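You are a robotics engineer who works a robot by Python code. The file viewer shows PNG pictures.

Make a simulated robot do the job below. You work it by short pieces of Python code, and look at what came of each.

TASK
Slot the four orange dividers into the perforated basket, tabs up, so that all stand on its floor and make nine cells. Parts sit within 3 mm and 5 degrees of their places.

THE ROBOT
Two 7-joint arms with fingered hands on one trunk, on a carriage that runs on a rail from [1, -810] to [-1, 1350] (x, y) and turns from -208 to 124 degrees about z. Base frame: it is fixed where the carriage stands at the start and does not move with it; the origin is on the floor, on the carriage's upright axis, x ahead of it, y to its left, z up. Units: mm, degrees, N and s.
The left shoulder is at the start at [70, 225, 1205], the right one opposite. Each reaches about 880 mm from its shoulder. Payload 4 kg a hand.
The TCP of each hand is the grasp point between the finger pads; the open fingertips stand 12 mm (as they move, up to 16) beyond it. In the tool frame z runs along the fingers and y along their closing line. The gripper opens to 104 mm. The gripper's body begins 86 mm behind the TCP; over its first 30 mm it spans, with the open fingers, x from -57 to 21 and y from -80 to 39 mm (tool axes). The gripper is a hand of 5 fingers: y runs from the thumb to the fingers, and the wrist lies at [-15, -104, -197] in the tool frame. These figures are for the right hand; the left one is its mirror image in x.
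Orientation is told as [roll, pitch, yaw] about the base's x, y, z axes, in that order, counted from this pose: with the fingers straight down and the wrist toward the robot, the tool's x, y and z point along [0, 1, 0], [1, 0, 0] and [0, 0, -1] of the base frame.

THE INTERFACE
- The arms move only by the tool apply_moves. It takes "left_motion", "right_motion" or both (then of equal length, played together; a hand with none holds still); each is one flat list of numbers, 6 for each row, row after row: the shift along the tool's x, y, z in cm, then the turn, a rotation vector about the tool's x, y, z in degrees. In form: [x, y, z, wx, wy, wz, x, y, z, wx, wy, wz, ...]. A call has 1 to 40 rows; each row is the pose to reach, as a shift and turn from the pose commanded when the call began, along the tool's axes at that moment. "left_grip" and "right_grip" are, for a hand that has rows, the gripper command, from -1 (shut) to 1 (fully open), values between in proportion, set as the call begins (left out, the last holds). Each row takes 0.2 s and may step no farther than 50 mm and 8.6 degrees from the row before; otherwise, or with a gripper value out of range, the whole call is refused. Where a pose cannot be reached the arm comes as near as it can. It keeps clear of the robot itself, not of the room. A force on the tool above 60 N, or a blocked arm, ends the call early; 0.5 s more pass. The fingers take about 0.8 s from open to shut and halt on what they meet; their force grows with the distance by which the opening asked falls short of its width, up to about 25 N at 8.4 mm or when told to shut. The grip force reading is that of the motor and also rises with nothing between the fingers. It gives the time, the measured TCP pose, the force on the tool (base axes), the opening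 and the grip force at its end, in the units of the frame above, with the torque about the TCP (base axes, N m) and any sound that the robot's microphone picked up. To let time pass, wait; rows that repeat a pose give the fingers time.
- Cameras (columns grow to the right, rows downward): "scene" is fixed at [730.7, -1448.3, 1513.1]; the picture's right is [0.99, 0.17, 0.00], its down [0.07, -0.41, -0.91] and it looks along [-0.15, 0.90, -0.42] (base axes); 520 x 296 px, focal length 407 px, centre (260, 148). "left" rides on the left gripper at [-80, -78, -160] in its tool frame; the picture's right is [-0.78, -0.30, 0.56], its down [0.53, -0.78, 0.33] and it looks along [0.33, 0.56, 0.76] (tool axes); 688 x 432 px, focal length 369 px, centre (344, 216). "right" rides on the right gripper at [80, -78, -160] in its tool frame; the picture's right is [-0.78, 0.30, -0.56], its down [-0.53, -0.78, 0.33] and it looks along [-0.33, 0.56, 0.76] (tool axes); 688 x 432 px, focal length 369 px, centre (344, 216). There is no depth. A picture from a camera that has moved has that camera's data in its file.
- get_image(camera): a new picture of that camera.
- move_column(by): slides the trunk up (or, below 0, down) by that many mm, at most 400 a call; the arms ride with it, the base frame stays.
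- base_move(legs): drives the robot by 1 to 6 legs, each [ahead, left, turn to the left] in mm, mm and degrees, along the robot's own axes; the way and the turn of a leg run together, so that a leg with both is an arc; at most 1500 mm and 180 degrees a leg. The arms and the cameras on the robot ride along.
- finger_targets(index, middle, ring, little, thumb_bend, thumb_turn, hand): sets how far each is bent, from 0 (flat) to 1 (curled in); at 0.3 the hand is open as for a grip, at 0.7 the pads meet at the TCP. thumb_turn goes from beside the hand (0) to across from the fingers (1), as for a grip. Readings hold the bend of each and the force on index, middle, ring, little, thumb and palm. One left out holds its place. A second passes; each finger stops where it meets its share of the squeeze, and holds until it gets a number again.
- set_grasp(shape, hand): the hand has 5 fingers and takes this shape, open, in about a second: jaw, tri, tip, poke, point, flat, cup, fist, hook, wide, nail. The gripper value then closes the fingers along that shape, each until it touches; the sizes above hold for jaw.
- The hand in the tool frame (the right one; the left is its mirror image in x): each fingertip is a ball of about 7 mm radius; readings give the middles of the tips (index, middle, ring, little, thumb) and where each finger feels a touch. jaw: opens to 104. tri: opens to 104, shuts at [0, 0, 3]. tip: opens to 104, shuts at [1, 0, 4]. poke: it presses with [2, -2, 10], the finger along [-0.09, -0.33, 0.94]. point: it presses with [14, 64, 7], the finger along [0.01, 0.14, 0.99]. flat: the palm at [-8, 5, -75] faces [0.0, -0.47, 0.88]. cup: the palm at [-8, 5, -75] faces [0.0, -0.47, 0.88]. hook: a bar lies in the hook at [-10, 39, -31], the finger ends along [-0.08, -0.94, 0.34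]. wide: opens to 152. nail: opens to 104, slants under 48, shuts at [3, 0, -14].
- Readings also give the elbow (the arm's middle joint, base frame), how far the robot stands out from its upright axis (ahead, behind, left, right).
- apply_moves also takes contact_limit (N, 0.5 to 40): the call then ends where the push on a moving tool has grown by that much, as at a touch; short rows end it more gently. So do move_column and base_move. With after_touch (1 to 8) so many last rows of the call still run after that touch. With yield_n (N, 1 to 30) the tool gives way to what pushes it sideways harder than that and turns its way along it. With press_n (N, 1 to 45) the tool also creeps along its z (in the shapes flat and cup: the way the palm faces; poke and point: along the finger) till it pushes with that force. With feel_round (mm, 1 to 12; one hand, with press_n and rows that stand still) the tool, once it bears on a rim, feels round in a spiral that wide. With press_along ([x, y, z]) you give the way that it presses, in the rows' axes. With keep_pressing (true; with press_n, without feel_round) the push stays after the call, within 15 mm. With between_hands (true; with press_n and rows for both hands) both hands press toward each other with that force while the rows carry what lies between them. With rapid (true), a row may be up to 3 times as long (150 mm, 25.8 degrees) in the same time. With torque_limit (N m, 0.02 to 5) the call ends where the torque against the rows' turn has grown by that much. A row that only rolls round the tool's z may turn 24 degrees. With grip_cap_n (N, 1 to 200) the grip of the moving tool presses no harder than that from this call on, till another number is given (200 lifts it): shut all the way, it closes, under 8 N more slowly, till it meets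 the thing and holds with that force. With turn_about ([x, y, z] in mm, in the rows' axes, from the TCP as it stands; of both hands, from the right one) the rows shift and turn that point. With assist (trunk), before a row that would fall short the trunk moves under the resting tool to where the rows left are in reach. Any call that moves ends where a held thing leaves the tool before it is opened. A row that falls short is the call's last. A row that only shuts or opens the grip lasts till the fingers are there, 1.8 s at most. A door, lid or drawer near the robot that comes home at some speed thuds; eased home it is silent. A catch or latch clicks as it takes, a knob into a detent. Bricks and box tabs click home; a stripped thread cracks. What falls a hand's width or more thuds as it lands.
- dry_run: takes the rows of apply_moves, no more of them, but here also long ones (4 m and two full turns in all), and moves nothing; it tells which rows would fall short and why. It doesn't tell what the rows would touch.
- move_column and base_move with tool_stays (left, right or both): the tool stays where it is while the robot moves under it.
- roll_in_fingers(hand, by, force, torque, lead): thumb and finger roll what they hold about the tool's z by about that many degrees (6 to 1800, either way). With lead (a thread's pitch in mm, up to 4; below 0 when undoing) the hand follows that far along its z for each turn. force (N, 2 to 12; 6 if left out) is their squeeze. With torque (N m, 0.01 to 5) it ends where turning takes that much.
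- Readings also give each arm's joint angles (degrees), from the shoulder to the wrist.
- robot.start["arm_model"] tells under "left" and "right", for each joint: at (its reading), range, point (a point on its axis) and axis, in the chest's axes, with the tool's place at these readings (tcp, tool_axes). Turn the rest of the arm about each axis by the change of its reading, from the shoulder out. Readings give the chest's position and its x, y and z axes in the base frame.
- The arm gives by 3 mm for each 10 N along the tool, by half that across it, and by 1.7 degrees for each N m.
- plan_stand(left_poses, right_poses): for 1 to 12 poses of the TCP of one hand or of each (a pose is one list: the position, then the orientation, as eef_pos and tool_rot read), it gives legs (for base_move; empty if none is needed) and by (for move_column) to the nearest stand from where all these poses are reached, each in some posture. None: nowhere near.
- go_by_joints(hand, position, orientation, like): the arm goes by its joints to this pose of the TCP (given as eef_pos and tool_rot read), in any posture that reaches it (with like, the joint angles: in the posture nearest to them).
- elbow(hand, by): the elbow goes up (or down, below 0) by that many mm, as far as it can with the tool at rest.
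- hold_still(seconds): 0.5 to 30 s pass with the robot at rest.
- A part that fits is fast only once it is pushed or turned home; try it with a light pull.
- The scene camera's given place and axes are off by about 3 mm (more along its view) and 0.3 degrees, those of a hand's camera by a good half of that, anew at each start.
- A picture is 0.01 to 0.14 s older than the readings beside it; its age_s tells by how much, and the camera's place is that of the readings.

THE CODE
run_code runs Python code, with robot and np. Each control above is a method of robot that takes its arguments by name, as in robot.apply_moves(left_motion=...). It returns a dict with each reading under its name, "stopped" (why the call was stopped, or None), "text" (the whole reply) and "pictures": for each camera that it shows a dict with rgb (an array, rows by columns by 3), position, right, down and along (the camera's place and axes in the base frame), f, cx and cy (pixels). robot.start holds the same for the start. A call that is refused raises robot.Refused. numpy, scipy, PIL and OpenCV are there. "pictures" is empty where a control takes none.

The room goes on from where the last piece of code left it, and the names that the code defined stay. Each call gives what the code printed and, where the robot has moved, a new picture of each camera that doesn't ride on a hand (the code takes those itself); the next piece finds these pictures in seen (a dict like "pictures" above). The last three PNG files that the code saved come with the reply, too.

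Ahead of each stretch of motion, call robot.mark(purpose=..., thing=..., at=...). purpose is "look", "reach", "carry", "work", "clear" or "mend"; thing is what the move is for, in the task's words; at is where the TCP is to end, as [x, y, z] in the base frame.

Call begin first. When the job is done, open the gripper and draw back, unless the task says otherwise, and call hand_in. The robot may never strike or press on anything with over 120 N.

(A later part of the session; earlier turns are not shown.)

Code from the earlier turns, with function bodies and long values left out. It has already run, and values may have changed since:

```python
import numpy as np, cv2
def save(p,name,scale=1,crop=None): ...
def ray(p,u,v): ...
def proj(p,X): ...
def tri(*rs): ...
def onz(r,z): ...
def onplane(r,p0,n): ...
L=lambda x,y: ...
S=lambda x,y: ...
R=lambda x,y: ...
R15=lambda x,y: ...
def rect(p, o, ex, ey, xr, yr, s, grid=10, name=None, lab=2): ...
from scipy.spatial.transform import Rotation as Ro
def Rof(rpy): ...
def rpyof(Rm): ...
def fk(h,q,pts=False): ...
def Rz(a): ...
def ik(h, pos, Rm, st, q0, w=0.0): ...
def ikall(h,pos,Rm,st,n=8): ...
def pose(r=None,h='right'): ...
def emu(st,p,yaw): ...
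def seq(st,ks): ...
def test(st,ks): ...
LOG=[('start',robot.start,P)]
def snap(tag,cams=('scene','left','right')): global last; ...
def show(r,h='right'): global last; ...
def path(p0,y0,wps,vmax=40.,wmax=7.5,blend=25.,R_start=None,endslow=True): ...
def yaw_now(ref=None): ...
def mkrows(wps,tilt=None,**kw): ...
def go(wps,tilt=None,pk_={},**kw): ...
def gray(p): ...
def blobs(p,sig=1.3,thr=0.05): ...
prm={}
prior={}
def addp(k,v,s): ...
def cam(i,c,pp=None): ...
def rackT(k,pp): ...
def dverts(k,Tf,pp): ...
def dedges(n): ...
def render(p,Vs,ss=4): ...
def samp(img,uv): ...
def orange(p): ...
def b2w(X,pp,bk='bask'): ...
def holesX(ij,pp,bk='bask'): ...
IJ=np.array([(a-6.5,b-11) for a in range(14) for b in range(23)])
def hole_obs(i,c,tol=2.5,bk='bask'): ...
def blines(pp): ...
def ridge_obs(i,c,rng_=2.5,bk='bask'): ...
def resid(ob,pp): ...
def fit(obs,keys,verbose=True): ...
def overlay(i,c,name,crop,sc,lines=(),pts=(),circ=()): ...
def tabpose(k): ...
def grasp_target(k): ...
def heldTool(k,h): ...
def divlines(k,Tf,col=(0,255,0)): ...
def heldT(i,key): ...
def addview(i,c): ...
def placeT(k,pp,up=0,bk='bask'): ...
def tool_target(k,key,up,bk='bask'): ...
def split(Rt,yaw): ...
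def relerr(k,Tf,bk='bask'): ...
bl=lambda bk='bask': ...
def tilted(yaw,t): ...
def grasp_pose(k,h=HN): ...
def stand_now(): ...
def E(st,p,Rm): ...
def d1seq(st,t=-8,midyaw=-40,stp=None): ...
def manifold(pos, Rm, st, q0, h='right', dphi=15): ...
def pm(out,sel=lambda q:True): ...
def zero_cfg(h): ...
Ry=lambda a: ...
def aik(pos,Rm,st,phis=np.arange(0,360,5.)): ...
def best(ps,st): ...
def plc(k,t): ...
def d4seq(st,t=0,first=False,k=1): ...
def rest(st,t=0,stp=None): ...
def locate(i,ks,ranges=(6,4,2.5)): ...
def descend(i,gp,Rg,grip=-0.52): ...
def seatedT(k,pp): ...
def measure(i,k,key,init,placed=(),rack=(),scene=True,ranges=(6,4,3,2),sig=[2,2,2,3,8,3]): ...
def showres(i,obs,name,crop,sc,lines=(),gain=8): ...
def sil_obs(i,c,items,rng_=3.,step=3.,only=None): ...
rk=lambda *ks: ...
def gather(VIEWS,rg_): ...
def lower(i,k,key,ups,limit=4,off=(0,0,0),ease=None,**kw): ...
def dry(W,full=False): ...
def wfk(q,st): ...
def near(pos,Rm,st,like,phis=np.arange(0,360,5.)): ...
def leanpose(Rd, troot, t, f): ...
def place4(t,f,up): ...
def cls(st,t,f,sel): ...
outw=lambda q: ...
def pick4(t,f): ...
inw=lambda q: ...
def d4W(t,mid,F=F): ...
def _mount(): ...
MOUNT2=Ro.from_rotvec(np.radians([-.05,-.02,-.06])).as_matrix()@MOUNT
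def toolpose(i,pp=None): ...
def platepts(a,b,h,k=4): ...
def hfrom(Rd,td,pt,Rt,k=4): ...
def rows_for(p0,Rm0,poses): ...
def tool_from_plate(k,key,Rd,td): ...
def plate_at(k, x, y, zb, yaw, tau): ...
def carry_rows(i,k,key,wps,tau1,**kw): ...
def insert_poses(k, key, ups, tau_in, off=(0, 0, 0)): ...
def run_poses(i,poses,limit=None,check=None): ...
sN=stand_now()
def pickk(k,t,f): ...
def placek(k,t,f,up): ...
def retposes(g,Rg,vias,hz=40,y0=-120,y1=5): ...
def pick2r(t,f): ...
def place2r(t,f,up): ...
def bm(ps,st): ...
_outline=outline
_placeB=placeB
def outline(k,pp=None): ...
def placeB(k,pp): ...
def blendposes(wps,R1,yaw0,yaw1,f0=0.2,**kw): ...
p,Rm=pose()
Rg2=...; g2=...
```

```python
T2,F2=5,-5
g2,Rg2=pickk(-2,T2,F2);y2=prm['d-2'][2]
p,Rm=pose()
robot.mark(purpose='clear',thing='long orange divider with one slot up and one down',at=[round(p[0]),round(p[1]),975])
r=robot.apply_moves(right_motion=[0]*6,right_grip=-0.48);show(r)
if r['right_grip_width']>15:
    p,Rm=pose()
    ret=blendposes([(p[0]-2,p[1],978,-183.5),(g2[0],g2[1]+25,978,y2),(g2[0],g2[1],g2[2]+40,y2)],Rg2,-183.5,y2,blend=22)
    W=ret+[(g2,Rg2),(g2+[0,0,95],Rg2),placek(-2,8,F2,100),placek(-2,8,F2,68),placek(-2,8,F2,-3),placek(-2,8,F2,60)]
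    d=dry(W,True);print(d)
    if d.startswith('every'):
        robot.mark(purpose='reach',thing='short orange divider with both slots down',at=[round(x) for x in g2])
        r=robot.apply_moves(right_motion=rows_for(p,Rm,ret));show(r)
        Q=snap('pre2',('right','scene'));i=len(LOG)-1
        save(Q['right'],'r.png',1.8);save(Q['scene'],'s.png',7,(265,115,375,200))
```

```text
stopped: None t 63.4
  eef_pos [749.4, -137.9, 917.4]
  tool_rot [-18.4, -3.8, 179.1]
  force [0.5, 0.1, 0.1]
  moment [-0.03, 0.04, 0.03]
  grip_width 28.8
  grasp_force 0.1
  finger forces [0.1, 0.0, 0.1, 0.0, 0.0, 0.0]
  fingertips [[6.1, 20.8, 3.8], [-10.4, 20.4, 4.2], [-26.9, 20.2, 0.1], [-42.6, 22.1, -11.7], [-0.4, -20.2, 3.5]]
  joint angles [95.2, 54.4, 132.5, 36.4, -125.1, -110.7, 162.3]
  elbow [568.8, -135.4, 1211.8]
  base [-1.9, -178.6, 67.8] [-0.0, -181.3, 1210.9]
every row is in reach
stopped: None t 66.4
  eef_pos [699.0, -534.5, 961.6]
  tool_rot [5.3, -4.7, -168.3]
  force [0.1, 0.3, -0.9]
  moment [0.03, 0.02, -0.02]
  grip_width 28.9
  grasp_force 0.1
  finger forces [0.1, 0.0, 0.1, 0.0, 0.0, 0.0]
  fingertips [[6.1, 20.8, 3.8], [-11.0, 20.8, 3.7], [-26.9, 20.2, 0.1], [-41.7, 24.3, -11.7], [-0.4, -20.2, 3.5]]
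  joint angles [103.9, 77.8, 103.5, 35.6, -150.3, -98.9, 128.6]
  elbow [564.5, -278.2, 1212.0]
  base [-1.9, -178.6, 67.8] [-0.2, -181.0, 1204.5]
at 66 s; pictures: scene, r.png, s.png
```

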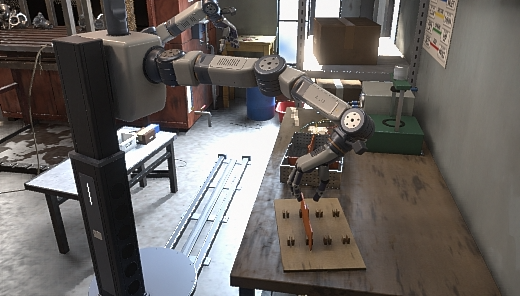

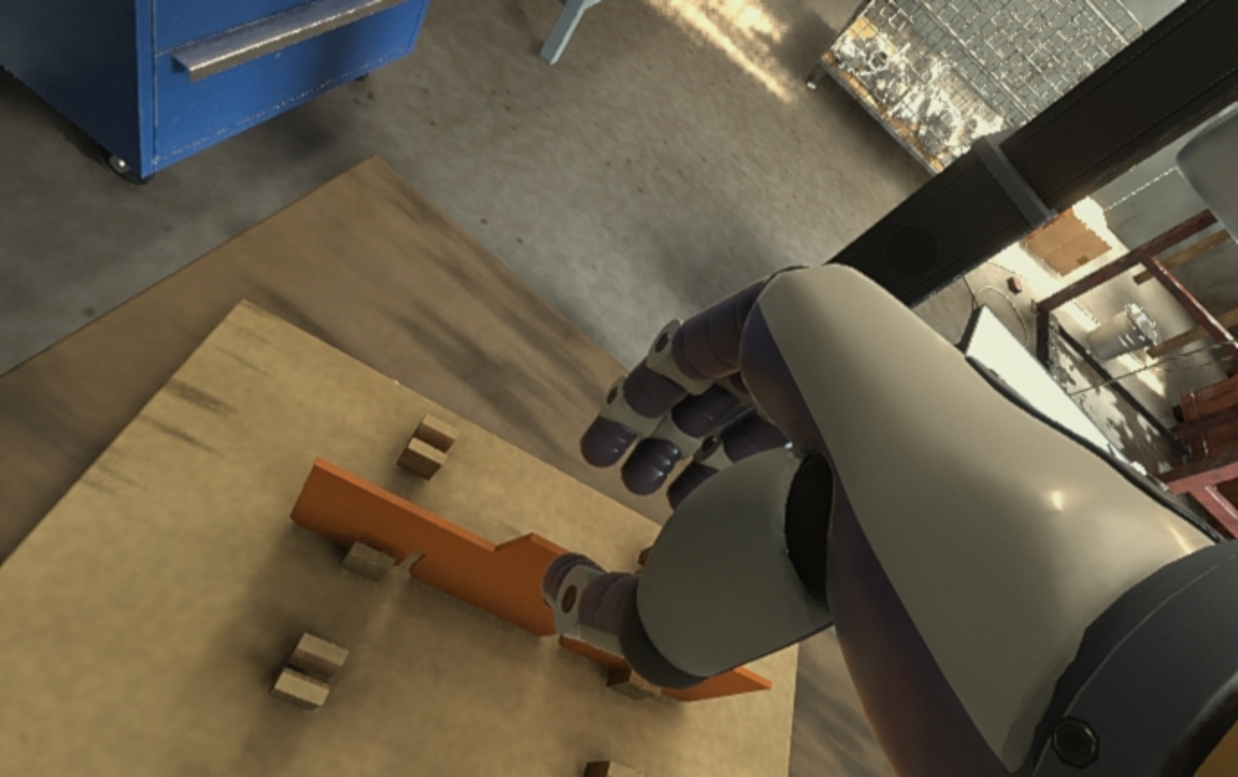

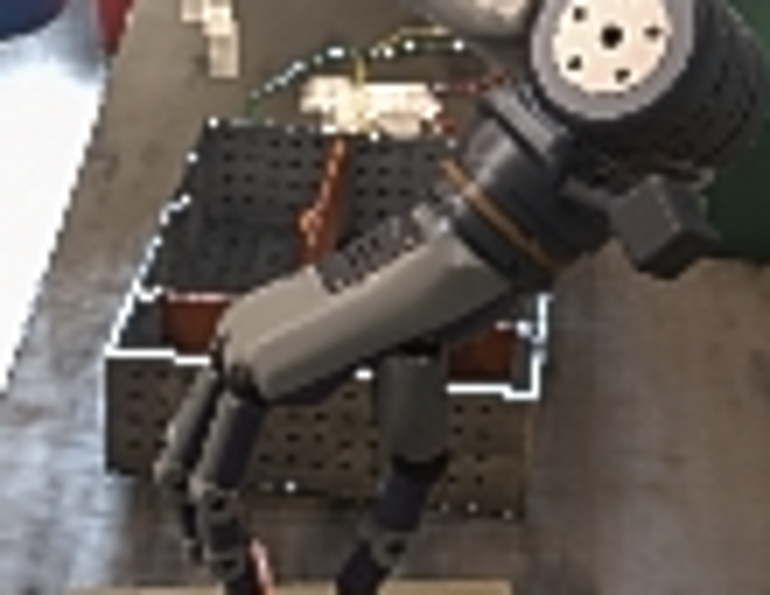

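```python
obs24,vk=locate(i,(-2,))
r=descend(i,g2,Rg2)
print('tab root in tool (by reading)',pose()[1].T@(tabpose(-2)[0]-pose()[0]))
if r['stopped'] is None and np.abs(r['right_force']).max()<3:
    r=robot.apply_moves(right_motion=[0]*6,right_grip=-1);show(r);print(r.get('right_touch'))
Q=snap('grip2',('right',));i=len(LOG)-1
save(Q['right'],'r.png',1.8)
```

```text
v24right [-1.14  0.06 -0.12  0.1   0.04 -0.04] +- [0.47 0.36 0.36 0.09 0.1  0.06]
[(24, 'r', 'sil-2', 70, 0.08)]
visual tool [ 698.7 -537.1  963.1] [   5.2   -4.9 -168.2] target [ 700.  -533.6  921.5]
stopped: None t 67.8
  eef_pos [702.2, -529.3, 922.6]
  tool_rot [5.4, -4.7, -168.3]
  force [0.0, 0.3, 0.4]
  moment [-0.04, 0.01, -0.01]
  grip_width 25.2
  grasp_force 0.1
  finger forces [0.1, 0.0, 0.0, 0.1, 0.1, 0.1]
  fingertips [[6.2, 19.1, 3.7], [-10.7, 18.1, 3.0], [-26.7, 20.4, 0.0], [-41.8, 21.5, -12.1], [0.4, -20.3, 2.9]]
  joint angles [99.9, 80.1, 117.1, 32.9, -157.7, -96.7, 133.6]
  elbow [566.4, -291.7, 1195.1]
  base [-1.8, -178.6, 67.8] [0.7, -180.9, 1195.1]
tab root in tool (by reading) [ 0.1  2.  15.9]
stopped: None t 69.3
  eef_pos [701.9, -529.5, 922.4]
  tool_rot [5.3, -4.7, -168.3]
  force [0.2, 0.5, -0.4]
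  moment [0.0, 0.03, 0.02]
  grip_width 0.1
  grasp_force 25.4
  finger forces [7.2, 4.2, 0.0, 0.0, 11.3, 0.0]
  fingertips [[6.1, 6.5, 4.4], [-12.1, 7.8, 4.1], [-27.3, 2.0, 1.3], [-42.6, 4.9, -11.9], [0.1, -5.5, 2.9]]
  joint angles [99.9, 80.1, 117.0, 32.9, -157.6, -96.7, 133.6]
  elbow [566.4, -291.7, 1195.1]
  base [-1.9, -178.6, 67.8] [0.6, -181.1, 1195.0]
[[5.6, 2.7, 4.3], [-10.9, 3.4, 4.5], None, None, [0.7, 0.2, 2.9]]
at 69 s; pictures: scene, r.png
```

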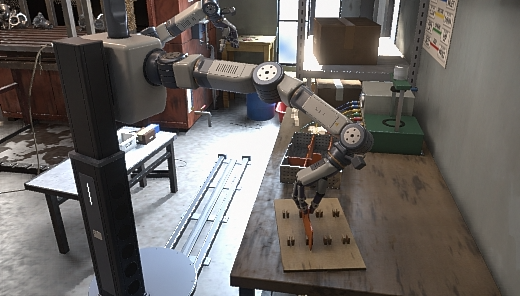

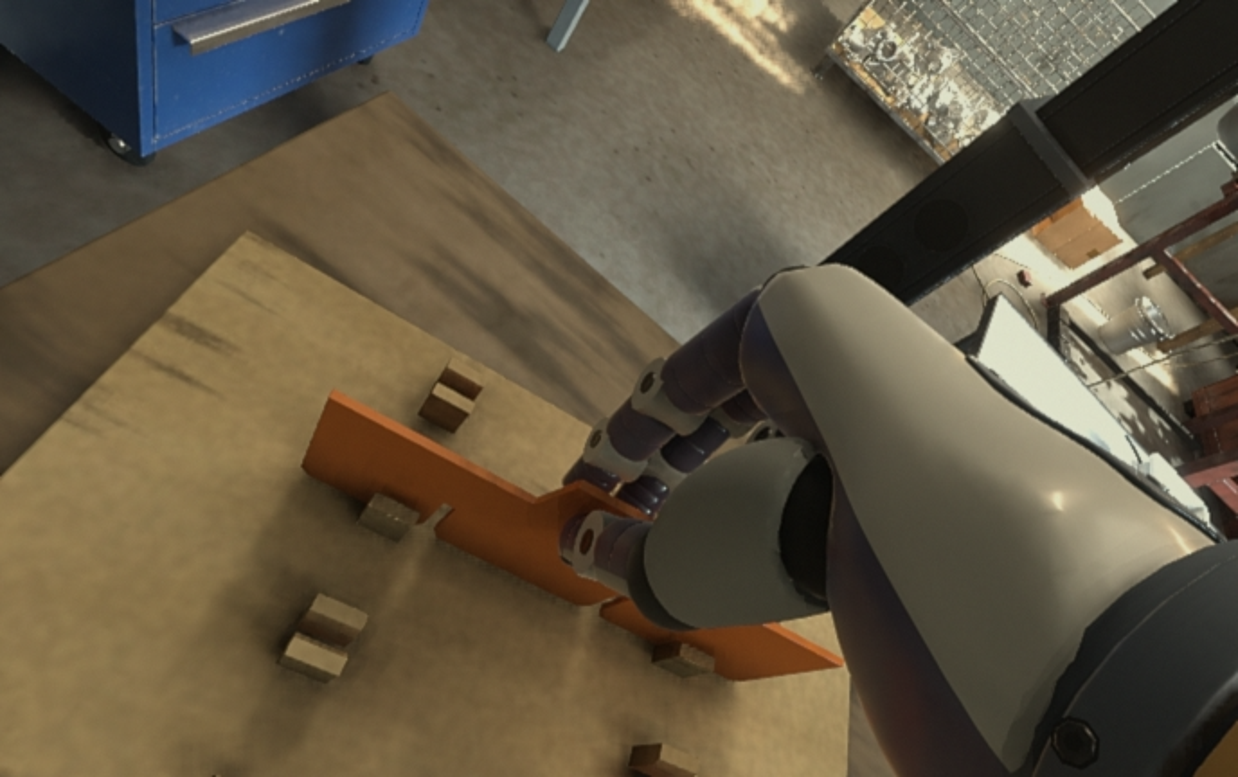

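```python
o25,vk=locate(i,(-2,),ranges=(6,4,3))
h_=hfrom(Rz(prm['d-2'][2]),rackT(-2,prm)[1],*toolpose(i),k=-2);print(h_)
addp('h2',h_,[3,3,3,5,8,5])
Rp,tp=placeT(-2,prm,0);bP=tp+Rp@[0,outline(-2)[1],0];yP=prm['bask'][3]-90
Rd0,td0=heldT(i,'h2')(-2,prm);b0=td0+Rd0@[0,outline(-2)[1],0];print(b0,bP)
A=path(b0,y2,[(b0[0],b0[1],943,y2),(bP[0],bP[1]-12,943,yP),(bP[0],bP[1],bP[2]+80,yP)],blend=28,vmax=42)
hN=h_.copy();hN[4]=8.3;hN[1]-=.7;poses=[]
for j,a in enumerate(A):
    f=np.clip((j-2)/6,0,1);prm['tmp']=h_*(1-f)+hN*f;Rd=Rz(a[3])
    poses.append(tool_from_plate(-2,'tmp',Rd,a[:3]-Rd@[0,outline(-2)[1],0]))
prm['h2']=hN
print(A.round().astype(int).tolist())
robot.mark(purpose='carry',thing='short orange divider with both slots down',at=[round(x) for x in tool_target(-2,'h2',0)[0]])
r=run_poses(i,poses,check=[tool_target(-2,'h2',u) for u in (60,30,-3,60)])
if r:
    Q=snap('over2',('right','scene'));i=len(LOG)-1
    obs26,vk=measure(i,-2,'h2b','h2',placed=[3,1,4],scene=False,ranges=(8,6,4,3,2),sig=[3,3,3,4,8,4])
    overlay(i,'right','a.png',(60,100,500,432),2.8,lines=divlines(-2,heldT(i,'h2b'))+bl(),pts=[(X,(0,0,255)) for X in holesX(IJ,prm)])
```

```text
v25right [ 0.35 -2.59 -0.11 -0.06 -0.04 -0.25] +- [0.44 0.36 0.3  0.1  0.11 0.05]
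[(25, 'r', 'sil-2', 89, 0.15)]
[-2.9 -0.7 15.4 -5.1  4.5  0.1]
[ 699.  -531.6  847. ] [717.3 -80.7 843.1]
[[699, -532, 863, -168], [699, -532, 896, -168], [699, -525, 935, -167], [701, -487, 943, -160], [703, -446, 943, -153], [704, -405, 943, -146], [706, -365, 943, -140], [708, -324, 943, -133], [709, -283, 943, -126], [711, -242, 943, -119], [713, -202, 943, -112], [714, -161, 943, -105], [716, -120, 943, -98], [717, -90, 937, -94], [717, -81, 923, -94]]
[[0.14, 0.13, -1.62, -0.0, -0.0, -0.0], [-43.01, -10.55, -12.34, 3.31, 8.25, -73.63]]
stopped: None t 72.8
  eef_pos [722.1, -76.9, 997.6]
  tool_rot [4.7, -8.6, -94.4]
  force [-0.2, -0.6, 0.3]
  moment [0.02, 0.03, 0.03]
  grip_width 0.1
  grasp_force 24.9
  finger forces [14.1, 7.7, 0.1, 0.0, 21.8, 0.0]
  fingertips [[5.1, 8.5, 4.6], [-9.7, 7.3, 3.7], [-27.3, 2.0, 1.3], [-43.4, 4.0, -12.0], [0.4, -4.4, 3.1]]
  joint angles [93.1, 0.9, 97.7, 79.4, -140.7, -75.9, 92.6]
  elbow [383.4, 102.3, 1210.4]
  base [-1.9, -178.7, 67.8] [0.4, -181.3, 1194.9]
h2b [-2.44  0.44 14.01 -5.82  7.62 -3.36] +- [0.14 0.15 0.34 0.13 0.08 0.06]
v26right [-0.28  0.78 -0.41  0.08 -0.03  0.15] +- [0.41 0.3  0.12 0.05 0.07 0.04]
s3 [ 0.14  0.38 -0.02  0.    0.03  0.05] +- [0.41 0.31 0.3  0.15 0.41 0.1 ]
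s1 [-0.08 -0.68 -0.   -0.01  0.05  0.09] +- [0.56 0.43 0.29 0.14 0.45 0.21]
s4 [-0.21  0.07 -0.04 -0.03 -0.29 -0.01] +- [0.39 0.67 0.3  0.15 0.36 0.05]
[(26, 'r', 'holes', 97, 0.13), (26, 'r', 'ridge', 62, 0.18), (26, 'r', 'sil-2', 143, 0.06), (26, 'r', 'sil3', 32, 0.07), (26, 'r', 'sil1', 25, 0.03), (26, 'r', 'sil4', 75, 0.1)]
 rot err (t,s,z) [-0.78 -0.92 -3.89]
   bot +s across,along,up [ 5.4  2.9 77.9]
   bot -s across,along,up [-7.5  3.3 80.3]
   top +s across,along,up [ 4.5  3.7 77.8]
   top -s across,along,up [-8.4  4.2 80.3]
at 73 s; pictures: scene, a.png
```

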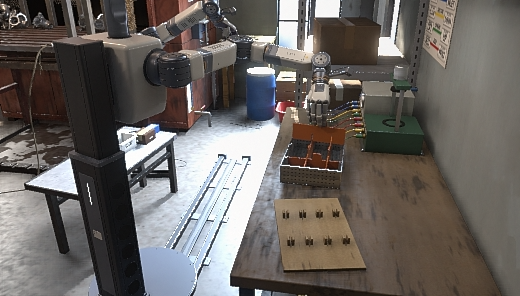

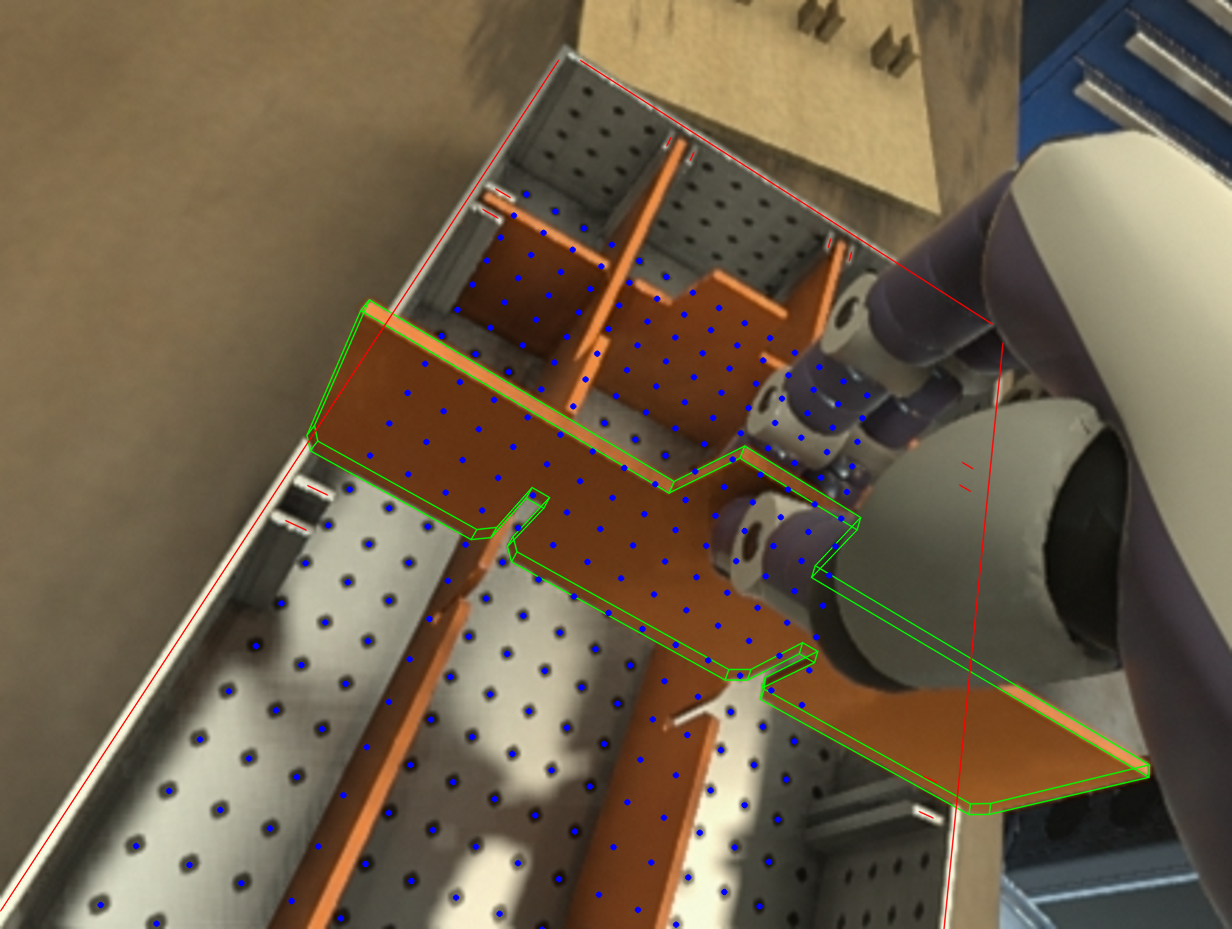

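```python
r=run_poses(i,[tool_target(-2,'h2b',u) for u in (76,71,67,64.5)],check=[tool_target(-2,'h2b',u) for u in (30,-3,60)])
if r:
    Q=snap('near2',('right','scene'));i=len(LOG)-1
    obs27,vk=measure(i,-2,'h2c','h2b',placed=[3,1,4],scene=False,ranges=(6,4,3,2),sig=[3,3,3,4,8,4])
    save(Q['right'],'r.png',2.8,(60,100,500,432))
```

```text
[[-0.45, 0.09, 0.27, 1.24, 1.34, -3.64], [-0.54, -0.09, 1.4, 1.24, 1.34, -3.64]]
stopped: None t 73.9
  eef_pos [717.7, -79.0, 981.4]
  tool_rot [5.3, -7.5, -90.7]
  force [0.0, 0.2, -0.8]
  moment [-0.02, 0.01, -0.02]
  grip_width 0.1
  grasp_force 25.2
  finger forces [13.9, 7.8, 0.1, 0.0, 21.8, 0.1]
  fingertips [[5.1, 8.5, 4.6], [-9.7, 7.3, 3.7], [-27.3, 2.0, 1.3], [-43.4, 4.0, -12.0], [-0.3, -4.0, 2.2]]
  joint angles [92.4, -1.5, 98.7, 84.0, -138.2, -70.3, 89.4]
  elbow [371.6, 110.0, 1203.3]
  base [-1.9, -178.6, 67.8] [0.3, -181.0, 1194.8]
h2c [-2.44  0.28 13.69 -5.71  7.53 -3.08] +- [0.1  0.12 0.28 0.1  0.07 0.05]
v27right [-0.16  0.25  0.38  0.07  0.09  0.  ] +- [0.39 0.28 0.11 0.05 0.07 0.04]
s3 [-0.15  0.4   0.   -0.    0.29 -0.  ] +- [0.41 0.32 0.3  0.15 0.42 0.11]
s1 [-0.07 -0.68  0.   -0.01  0.04  0.11] +- [0.51 0.4  0.29 0.14 0.43 0.18]
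s4 [-0.44  0.13 -0.05 -0.06 -0.16 -0.06] +- [0.27 0.78 0.3  0.15 0.26 0.04]
[(27, 'r', 'holes', 106, 0.13), (27, 'r', 'ridge', 58, 0.16), (27, 'r', 'sil-2', 146, 0.06), (27, 'r', 'sil3', 38, 0.03), (27, 'r', 'sil1', 30, 0.03), (27, 'r', 'sil4', 86, 0.09)]
 rot err (t,s,z) [-0.15  0.01  0.12]
   bot +s across,along,up [ 0.2 -1.1 65. ]
   bot -s across,along,up [ 0.6 -1.1 65.5]
   top +s across,along,up [ 0.2 -1.  65. ]
   top -s across,along,up [ 0.6 -1.  65.5]
at 74 s; pictures: scene, r.png
```

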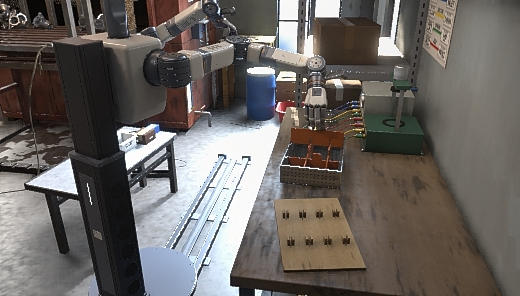

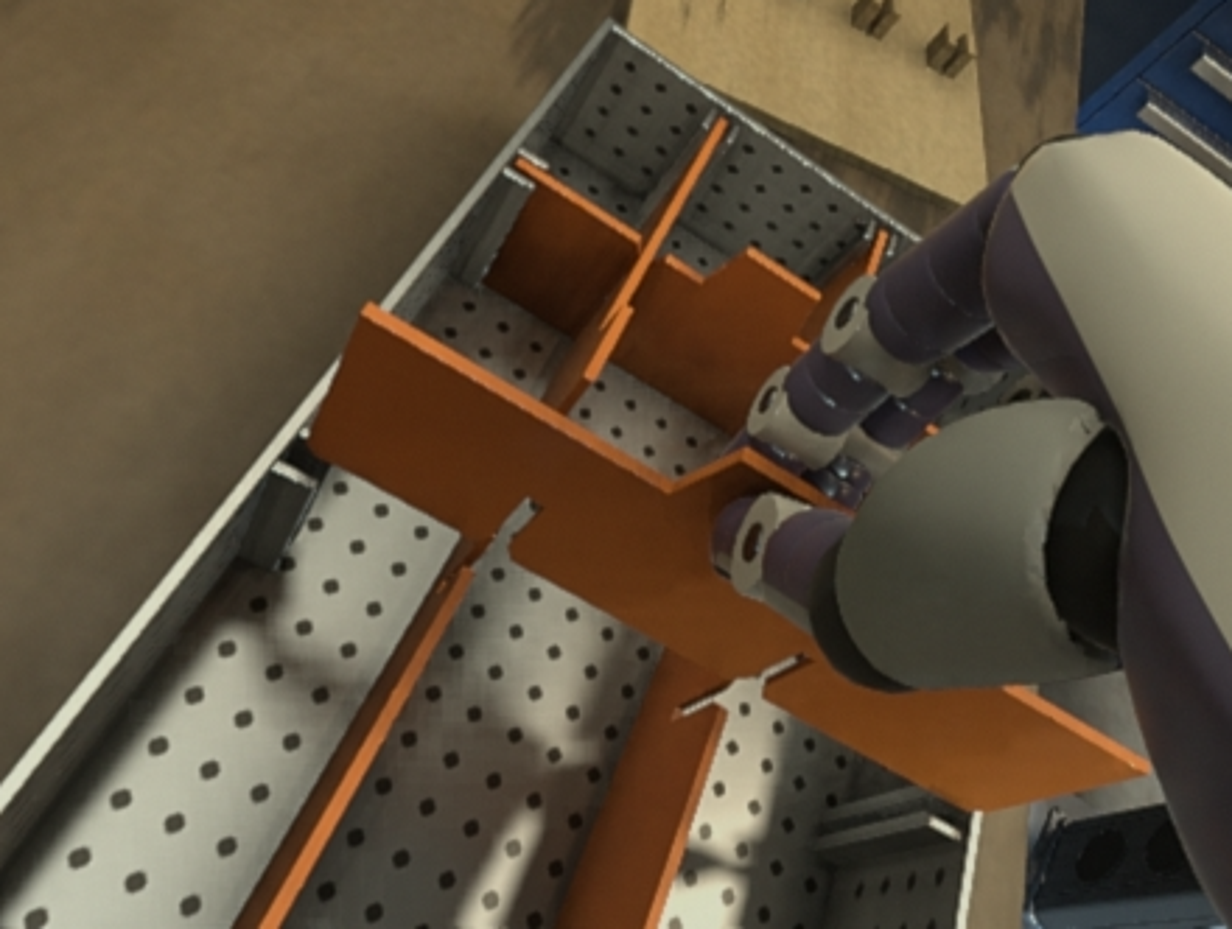

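```python
ps=[]
for u in [63,60,56,52,47,42,37,32,27,22,17,12,8,5,2,0,-1,-2]:
    a,b=tool_target(-2,'h2c',u);ps.append((a+[-0.1,0.15,0],b))
r=run_poses(i,ps,limit=4)
if r:
    Q=snap('down2',('right','scene'));i=len(LOG)-1
    obs28,vk=measure(i,-2,'h2d','h2c',placed=[3,1,4],scene=False,ranges=(6,4,3,2),sig=[2,2,2,2,3,3])
    save(Q['right'],'r.png',2.8,(60,60,500,432))
```

```text
[[0.06, -0.08, 0.22, -0.03, 0.13, 0.14], [-0.54, -0.94, 6.64, -0.03, 0.13, 0.14]]
stopped: stopped in row 18 (right hand): the force on the tool changed by as much as was asked; the commanded pose now lies on the row's line, as far along as the tool got t 78.3
  eef_pos [717.5, -78.1, 917.0]
  tool_rot [5.9, -7.5, -90.8]
  force [-0.6, -0.9, -0.2]
  moment [0.02, 0.0, -0.06]
  grip_width 0.1
  grasp_force 24.3
  finger forces [16.2, 7.9, 0.0, 0.2, 23.5, 0.0]
  fingertips [[7.2, 7.9, 4.0], [-8.7, 7.0, 2.6], [-27.3, 2.0, 1.3], [-43.4, 4.0, -12.0], [2.0, -3.6, 2.9]]
  joint angles [85.4, -0.5, 102.7, 81.3, -133.6, -66.8, 93.9]
  elbow [379.0, 104.2, 1167.9]
  base [-1.9, -178.6, 67.8] [-0.5, -181.0, 1201.0]
h2d [-1.68 -0.07 13.73 -5.8   7.19 -2.8 ] +- [0.62 0.59 1.29 0.45 0.4  0.26]
v28right [ 0.03 -0.31 -0.42  0.04  0.09  0.08] +- [0.28 0.2  0.08 0.04 0.06 0.03]
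s3 [ 0.21 -0.   -0.02  0.    0.45  0.  ] +- [0.58 1.5  0.3  0.14 0.57 0.11]
s1 [-0.07 -0.6   0.   -0.01 -0.03  0.08] +- [0.56 0.36 0.29 0.13 0.47 0.22]
s4 [-0.77 -0.71 -0.07 -0.03  0.18 -0.04] +- [0.18 0.76 0.29 0.14 0.18 0.04]
[(28, 'r', 'holes', 87, 0.16), (28, 'r', 'ridge', 61, 0.19), (28, 'r', 'sil-2', 64, 0.05), (28, 'r', 'sil3', 27, 0.08), (28, 'r', 'sil1', 32, 0.03), (28, 'r', 'sil4', 99, 0.09)]
 rot err (t,s,z) [ 0.24 -0.24  0.28]
   bot +s across,along,up [-0.4  1.1  0.4]
   bot -s across,along,up [ 0.5  1.1 -0.4]
   top +s across,along,up [-0.7  0.9  0.4]
   top -s across,along,up [ 0.3  0.9 -0.4]
at 78 s; pictures: scene, r.png
```

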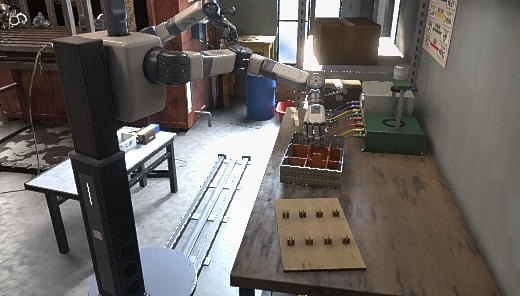

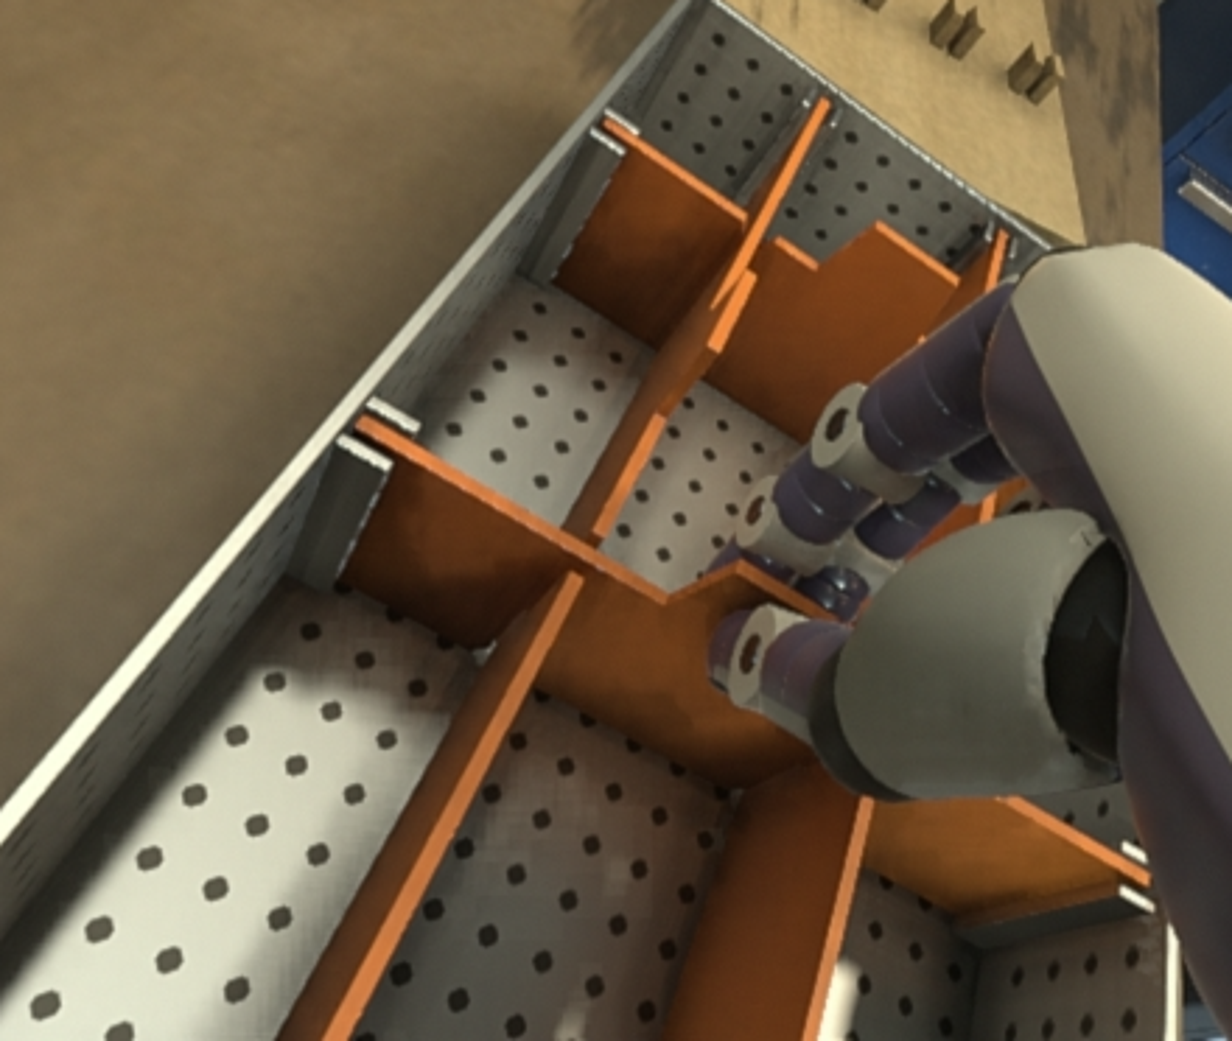

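```python
def camat(p_,R_):
    M=R_@MOUNT2;return dict(position=p_+R_@[80,-78,-160],right=M[:,0],down=M[:,1],along=M[:,2],f=368.7,cx=344,cy=216)
Cn=b2w([[a,b,62] for a in (-100,0,100) for b in (-150,0,150)],prm)
bestv=[]
p,Rm=pose()
for x in range(520,721,20):
  for y in range(-140,81,20):
    for z in range(1020,1161,20):
      for t in (-8,0):
        uv=proj(camat(np.array([x,y,z]),tilted(-90.8,t)),Cn)
        m=min(uv[:,0].min(),uv[:,1].min(),432-uv[:,1].max(),min(np.maximum(290-uv[:,0],140-uv[:,1])))
        if m>5: bestv.append((np.linalg.norm([x,y,z]-p),x,y,z,t,m))
print(sorted(bestv)[:5])
robot.mark(purpose='clear',thing='short orange divider with both slots down',at=[round(p[0]),round(p[1]),965])
r=robot.apply_moves(right_motion=[0]*6,right_grip=-0.62);show(r)
```

```text
[(np.float64(297.5413584697092), 600, 80, 1140, 0, np.float64(10.244775007478836)), (np.float64(303.19442607013735), 600, 60, 1160, 0, np.float64(6.015702153531805)), (np.float64(312.8112210263564), 600, 80, 1160, 0, np.float64(14.496729601310932))]
stopped: None t 79.5
  eef_pos [719.0, -77.9, 915.6]
  tool_rot [5.9, -7.5, -90.7]
  force [0.6, -0.3, 0.1]
  moment [-0.01, -0.01, 0.03]
  grip_width 21.4
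  grasp_force 0.0
  finger forces [0.0, 0.0, 0.0, 0.0, 0.0, 0.1]
  fingertips [[5.8, 16.0, 4.1], [-11.5, 16.9, 3.2], [-26.5, 16.6, -0.5], [-43.2, 20.7, -11.8], [-0.1, -18.5, 2.4]]
  joint angles [85.4, -0.4, 102.7, 81.1, -133.6, -66.8, 93.9]
  elbow [380.5, 105.3, 1168.4]
  base [-1.9, -178.6, 67.8] [-0.3, -180.9, 1201.0]
at 80 s; pictures: scene
```

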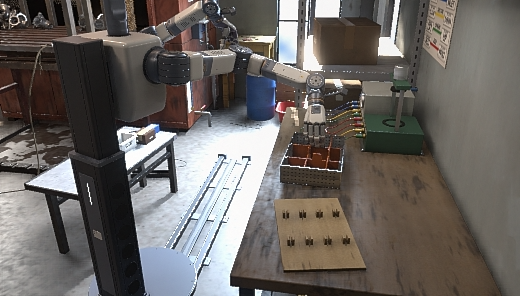

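```python
p,Rm=pose()
tgt=np.array([610,30,1110.]);Rt_=tilted(-90.8,0)
robot.mark(purpose='clear',thing='basket with the four dividers',at=[610,30,1110])
up=[(p+[0,0,z],Rm) for z in (6,20,40,56)]
print(dry(up+[(tgt,Rt_)]))
r=robot.apply_moves(right_motion=rows_for(p,Rm,up));show(r)
r=go([(*tgt,-90.8)],right_grip=1,pk_=dict(vmax=45))
Q=snap('end',('right','scene'));i=len(LOG)-1
vk=addview(i,'right');prior[vk]=(np.zeros(6),np.array([1.5]*3+[.2]*3))
ks=[3,1,4,-2]
for k in ks: prior['s%d'%k]=(np.zeros(6),np.array([3,3,3,2,4,2.]))
for rg_ in (4,3,2):
    obsE=hole_obs(i,'right',tol=rg_)+ridge_obs(i,'right',rng_=min(rg_,3))+sil_obs(i,'right',[(k,seatedT) for k in ks],rng_=rg_,step=2)
    fit(obsE,[vk]+['s%d'%k for k in ks],verbose=rg_==2)
save(Q['right'],'r.png',3,(0,40,400,400));save(Q['scene'],'s.png',9,(268,120,358,195))
overlay(i,'right','a.png',(0,40,400,400),3,lines=sum([divlines(k,lambda k,pp:placeT(k,pp,0)) for k in ks],[])+bl())
```

```text
OK
stopped: None t 80.7
  eef_pos [719.6, -77.6, 972.9]
  tool_rot [5.9, -7.5, -90.7]
  force [0.7, -0.9, 0.3]
  moment [0.0, -0.01, -0.02]
  grip_width 20.9
  grasp_force 0.1
  finger forces [0.1, 0.0, 0.0, 0.0, 0.0, 0.0]
  fingertips [[5.8, 16.0, 4.1], [-11.5, 16.9, 3.2], [-26.5, 16.6, -0.5], [-43.2, 20.7, -11.8], [-0.1, -18.5, 2.4]]
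  joint angles [90.8, -1.3, 99.0, 83.6, -136.8, -69.6, 90.1]
  elbow [376.0, 112.6, 1200.2]
  base [-1.9, -178.6, 67.8] [-0.6, -179.0, 1200.2]
stopped: None t 82.6
  eef_pos [609.8, 29.9, 1109.2]
  tool_rot [-0.2, -0.1, -90.9]
  force [0.0, 0.4, -0.2]
  moment [0.0, -0.02, 0.02]
  grip_width 96.8
  grasp_force 0.0
  finger forces [0.0, 0.0, 0.0, 0.0, 0.0, 0.1]
  fingertips [[6.2, 59.1, 3.0], [-11.0, 59.0, 4.0], [-28.3, 59.7, -0.5], [-43.3, 54.9, -18.1], [0.4, -59.2, 1.6]]
  joint angles [124.6, -12.1, 119.7, 87.4, -163.4, -82.0, 106.0]
  elbow [291.7, 79.3, 1384.4]
  base [-1.9, -178.7, 67.8] [-0.3, -181.6, 1202.5]
v29right [ 1.31 -1.56 -0.3   0.04 -0.09  0.01] +- [0.4  0.38 0.19 0.04 0.05 0.03]
s3 [ 0.56  0.02  0.3   0.14  0.22 -0.01] +- [0.08 2.85 2.91 1.81 0.1  0.04]
s1 [-0.56 -0.39  0.92 -0.01 -0.14  0.22] +- [1.58 1.34 2.28 1.03 0.72 0.83]
s4 [-0.52 -3.3   1.84 -1.06  0.13  0.21] +- [0.31 1.28 1.81 0.62 0.11 0.12]
s-2 [ 1.39 -1.79 -2.89 -2.41  0.44 -1.07] +- [1.04 1.03 2.22 0.71 0.54 0.36]
[(29, 'r', 'holes', 201, 0.11), (29, 'r', 'ridge', 125, 0.12), (29, 'r', 'sil3', 166, 0.1), (29, 'r', 'sil1', 77, 0.05), (29, 'r', 'sil4', 151, 0.08), (29, 'r', 'sil-2', 75, 0.15)]
at 83 s; pictures: scene, r.png, s.png, a.png
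```

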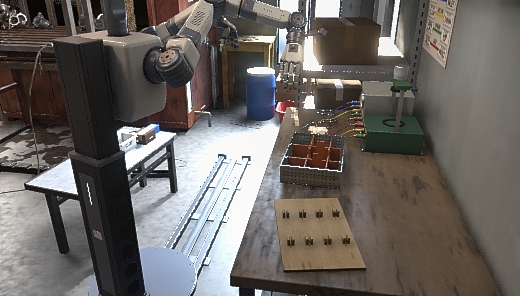

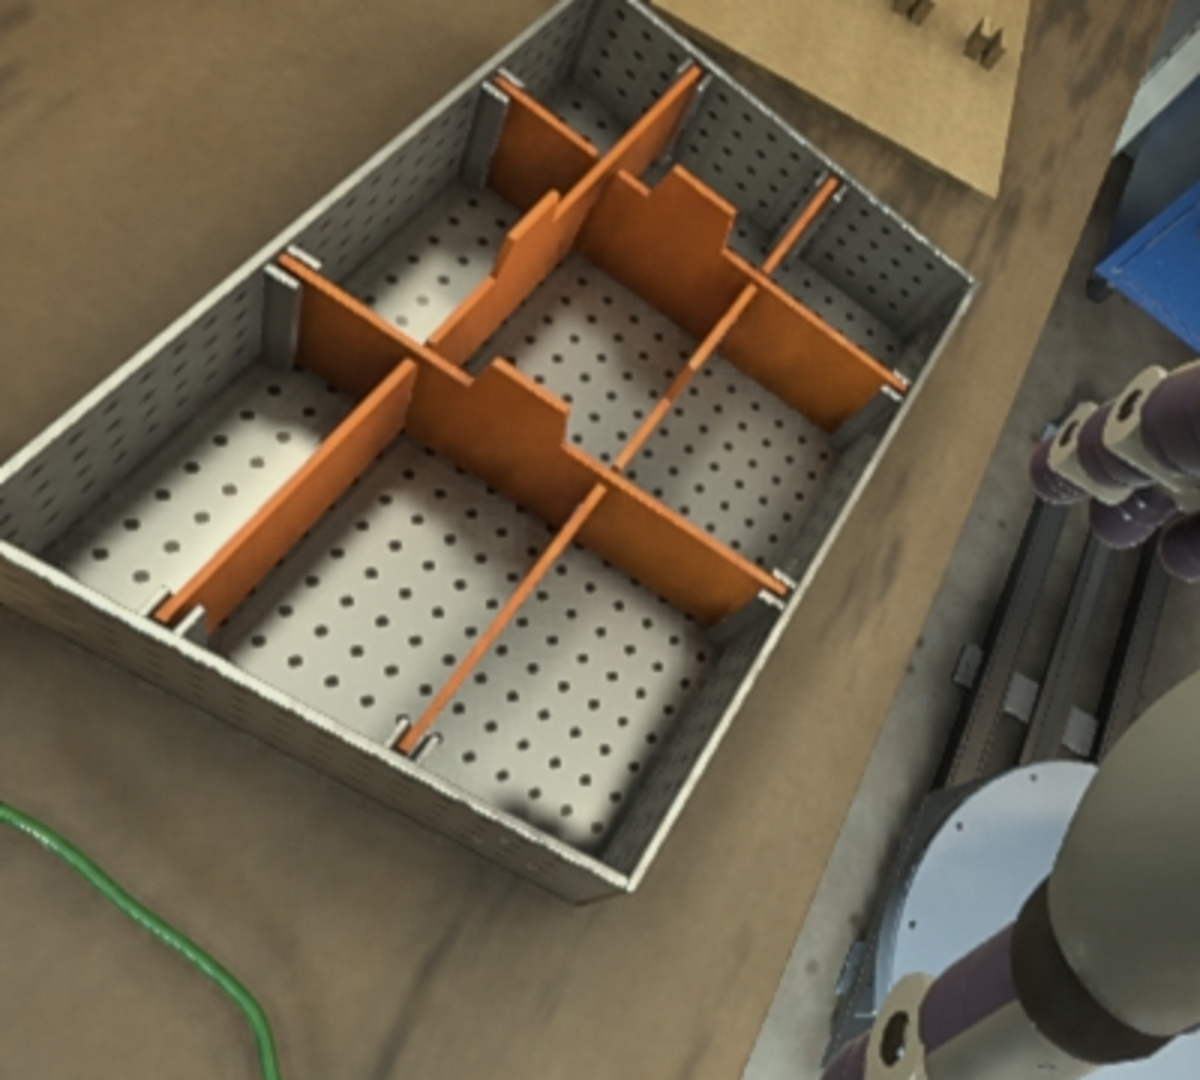

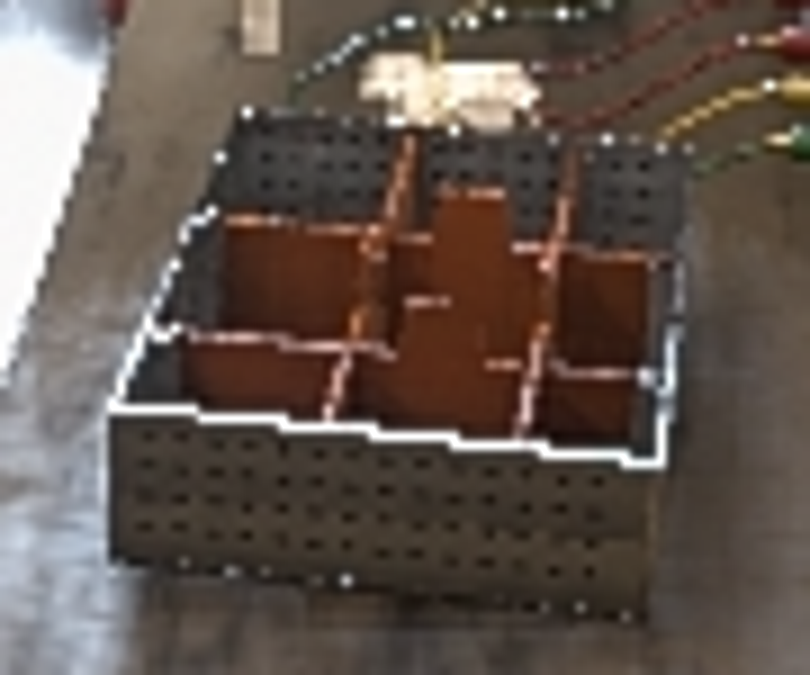

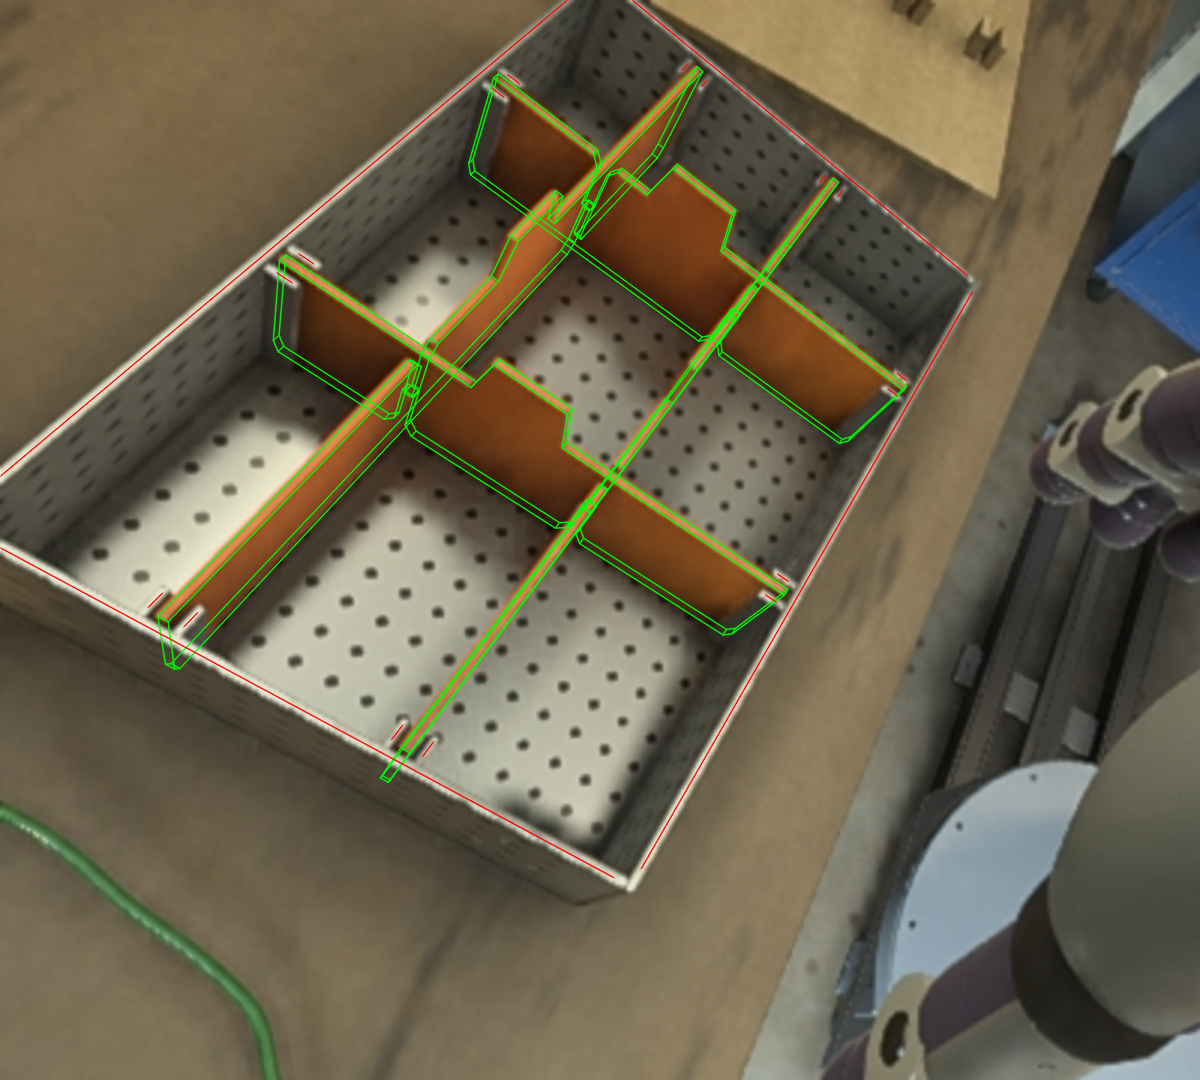

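```python
for k in ks: prm['s%d'%k]=np.zeros(6)
for rg_ in (3,2):
    ob=[]
    for j,items,only in ((29,[(k,seatedT) for k in ks],None),(28,[(k,seatedT) for k in ks],None),(27,[(-2,heldT(27,'h2c'))]+[(k,seatedT) for k in ks[:3]],ks[:3])):
        ob+=hole_obs(j,'right',tol=rg_)+ridge_obs(j,'right',rng_=rg_)+sil_obs(j,'right',items,rng_=rg_,step=2,only=only)
    fit(ob,['v27right','v28right','v29right']+['s%d'%k for k in ks],verbose=rg_==2)
```

```text
v27right [-0.77  0.69  0.43  0.15  0.18 -0.01] +- [0.28 0.26 0.1  0.04 0.05 0.03]
v28right [ 0.05 -1.04 -0.62 -0.09  0.1   0.02] +- [0.22 0.17 0.08 0.04 0.05 0.03]
v29right [ 1.15 -1.01 -0.13  0.09 -0.08  0.06] +- [0.36 0.34 0.18 0.04 0.05 0.03]
s3 [ 0.57  0.68  0.15 -0.04 -0.02  0.02] +- [0.08 0.25 0.2  0.12 0.09 0.03]
s1 [-0.39 -0.38  0.47  0.06 -0.1   0.28] +- [0.37 0.55 0.37 0.41 0.33 0.38]
s4 [-0.79 -0.75 -0.07  0.04  0.1  -0.02] +- [0.07 0.4  0.22 0.11 0.07 0.02]
s-2 [ 0.26  0.41 -0.43 -0.26  0.08  0.  ] +- [0.31 0.37 0.48 0.24 0.24 0.15]
[(29, 'r', 'holes', 201, 0.11), (29, 'r', 'ridge', 125, 0.13), (29, 'r', 'sil3', 234, 0.17), (29, 'r', 'sil1', 77, 0.07), (29, 'r', 'sil4', 151, 0.07), (29, 'r', 'sil-2', 70, 0.18), (28, 'r', 'holes', 87, 0.18), (28, 'r', 'ridge', 63, 0.28), (28, 'r', 'sil3', 41, 0.18), (28, 'r', 'sil1', 50, 0.03), (28, 'r', 'sil4', 148, 0.08), (28, 'r', 'sil-2', 97, 0.05), (27, 'r', 'holes', 106, 0.14), (27, 'r', 'ridge', 58, 0.22), (27, 'r', 'sil3', 58, 0.2), (27, 'r', 'sil1', 45, 0.04), (27, 'r', 'sil4', 129, 0.07)]
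at 83 s; pictures: none, as the robot has not moved
```

Request:
hand_in()

```text
Handed in.
```

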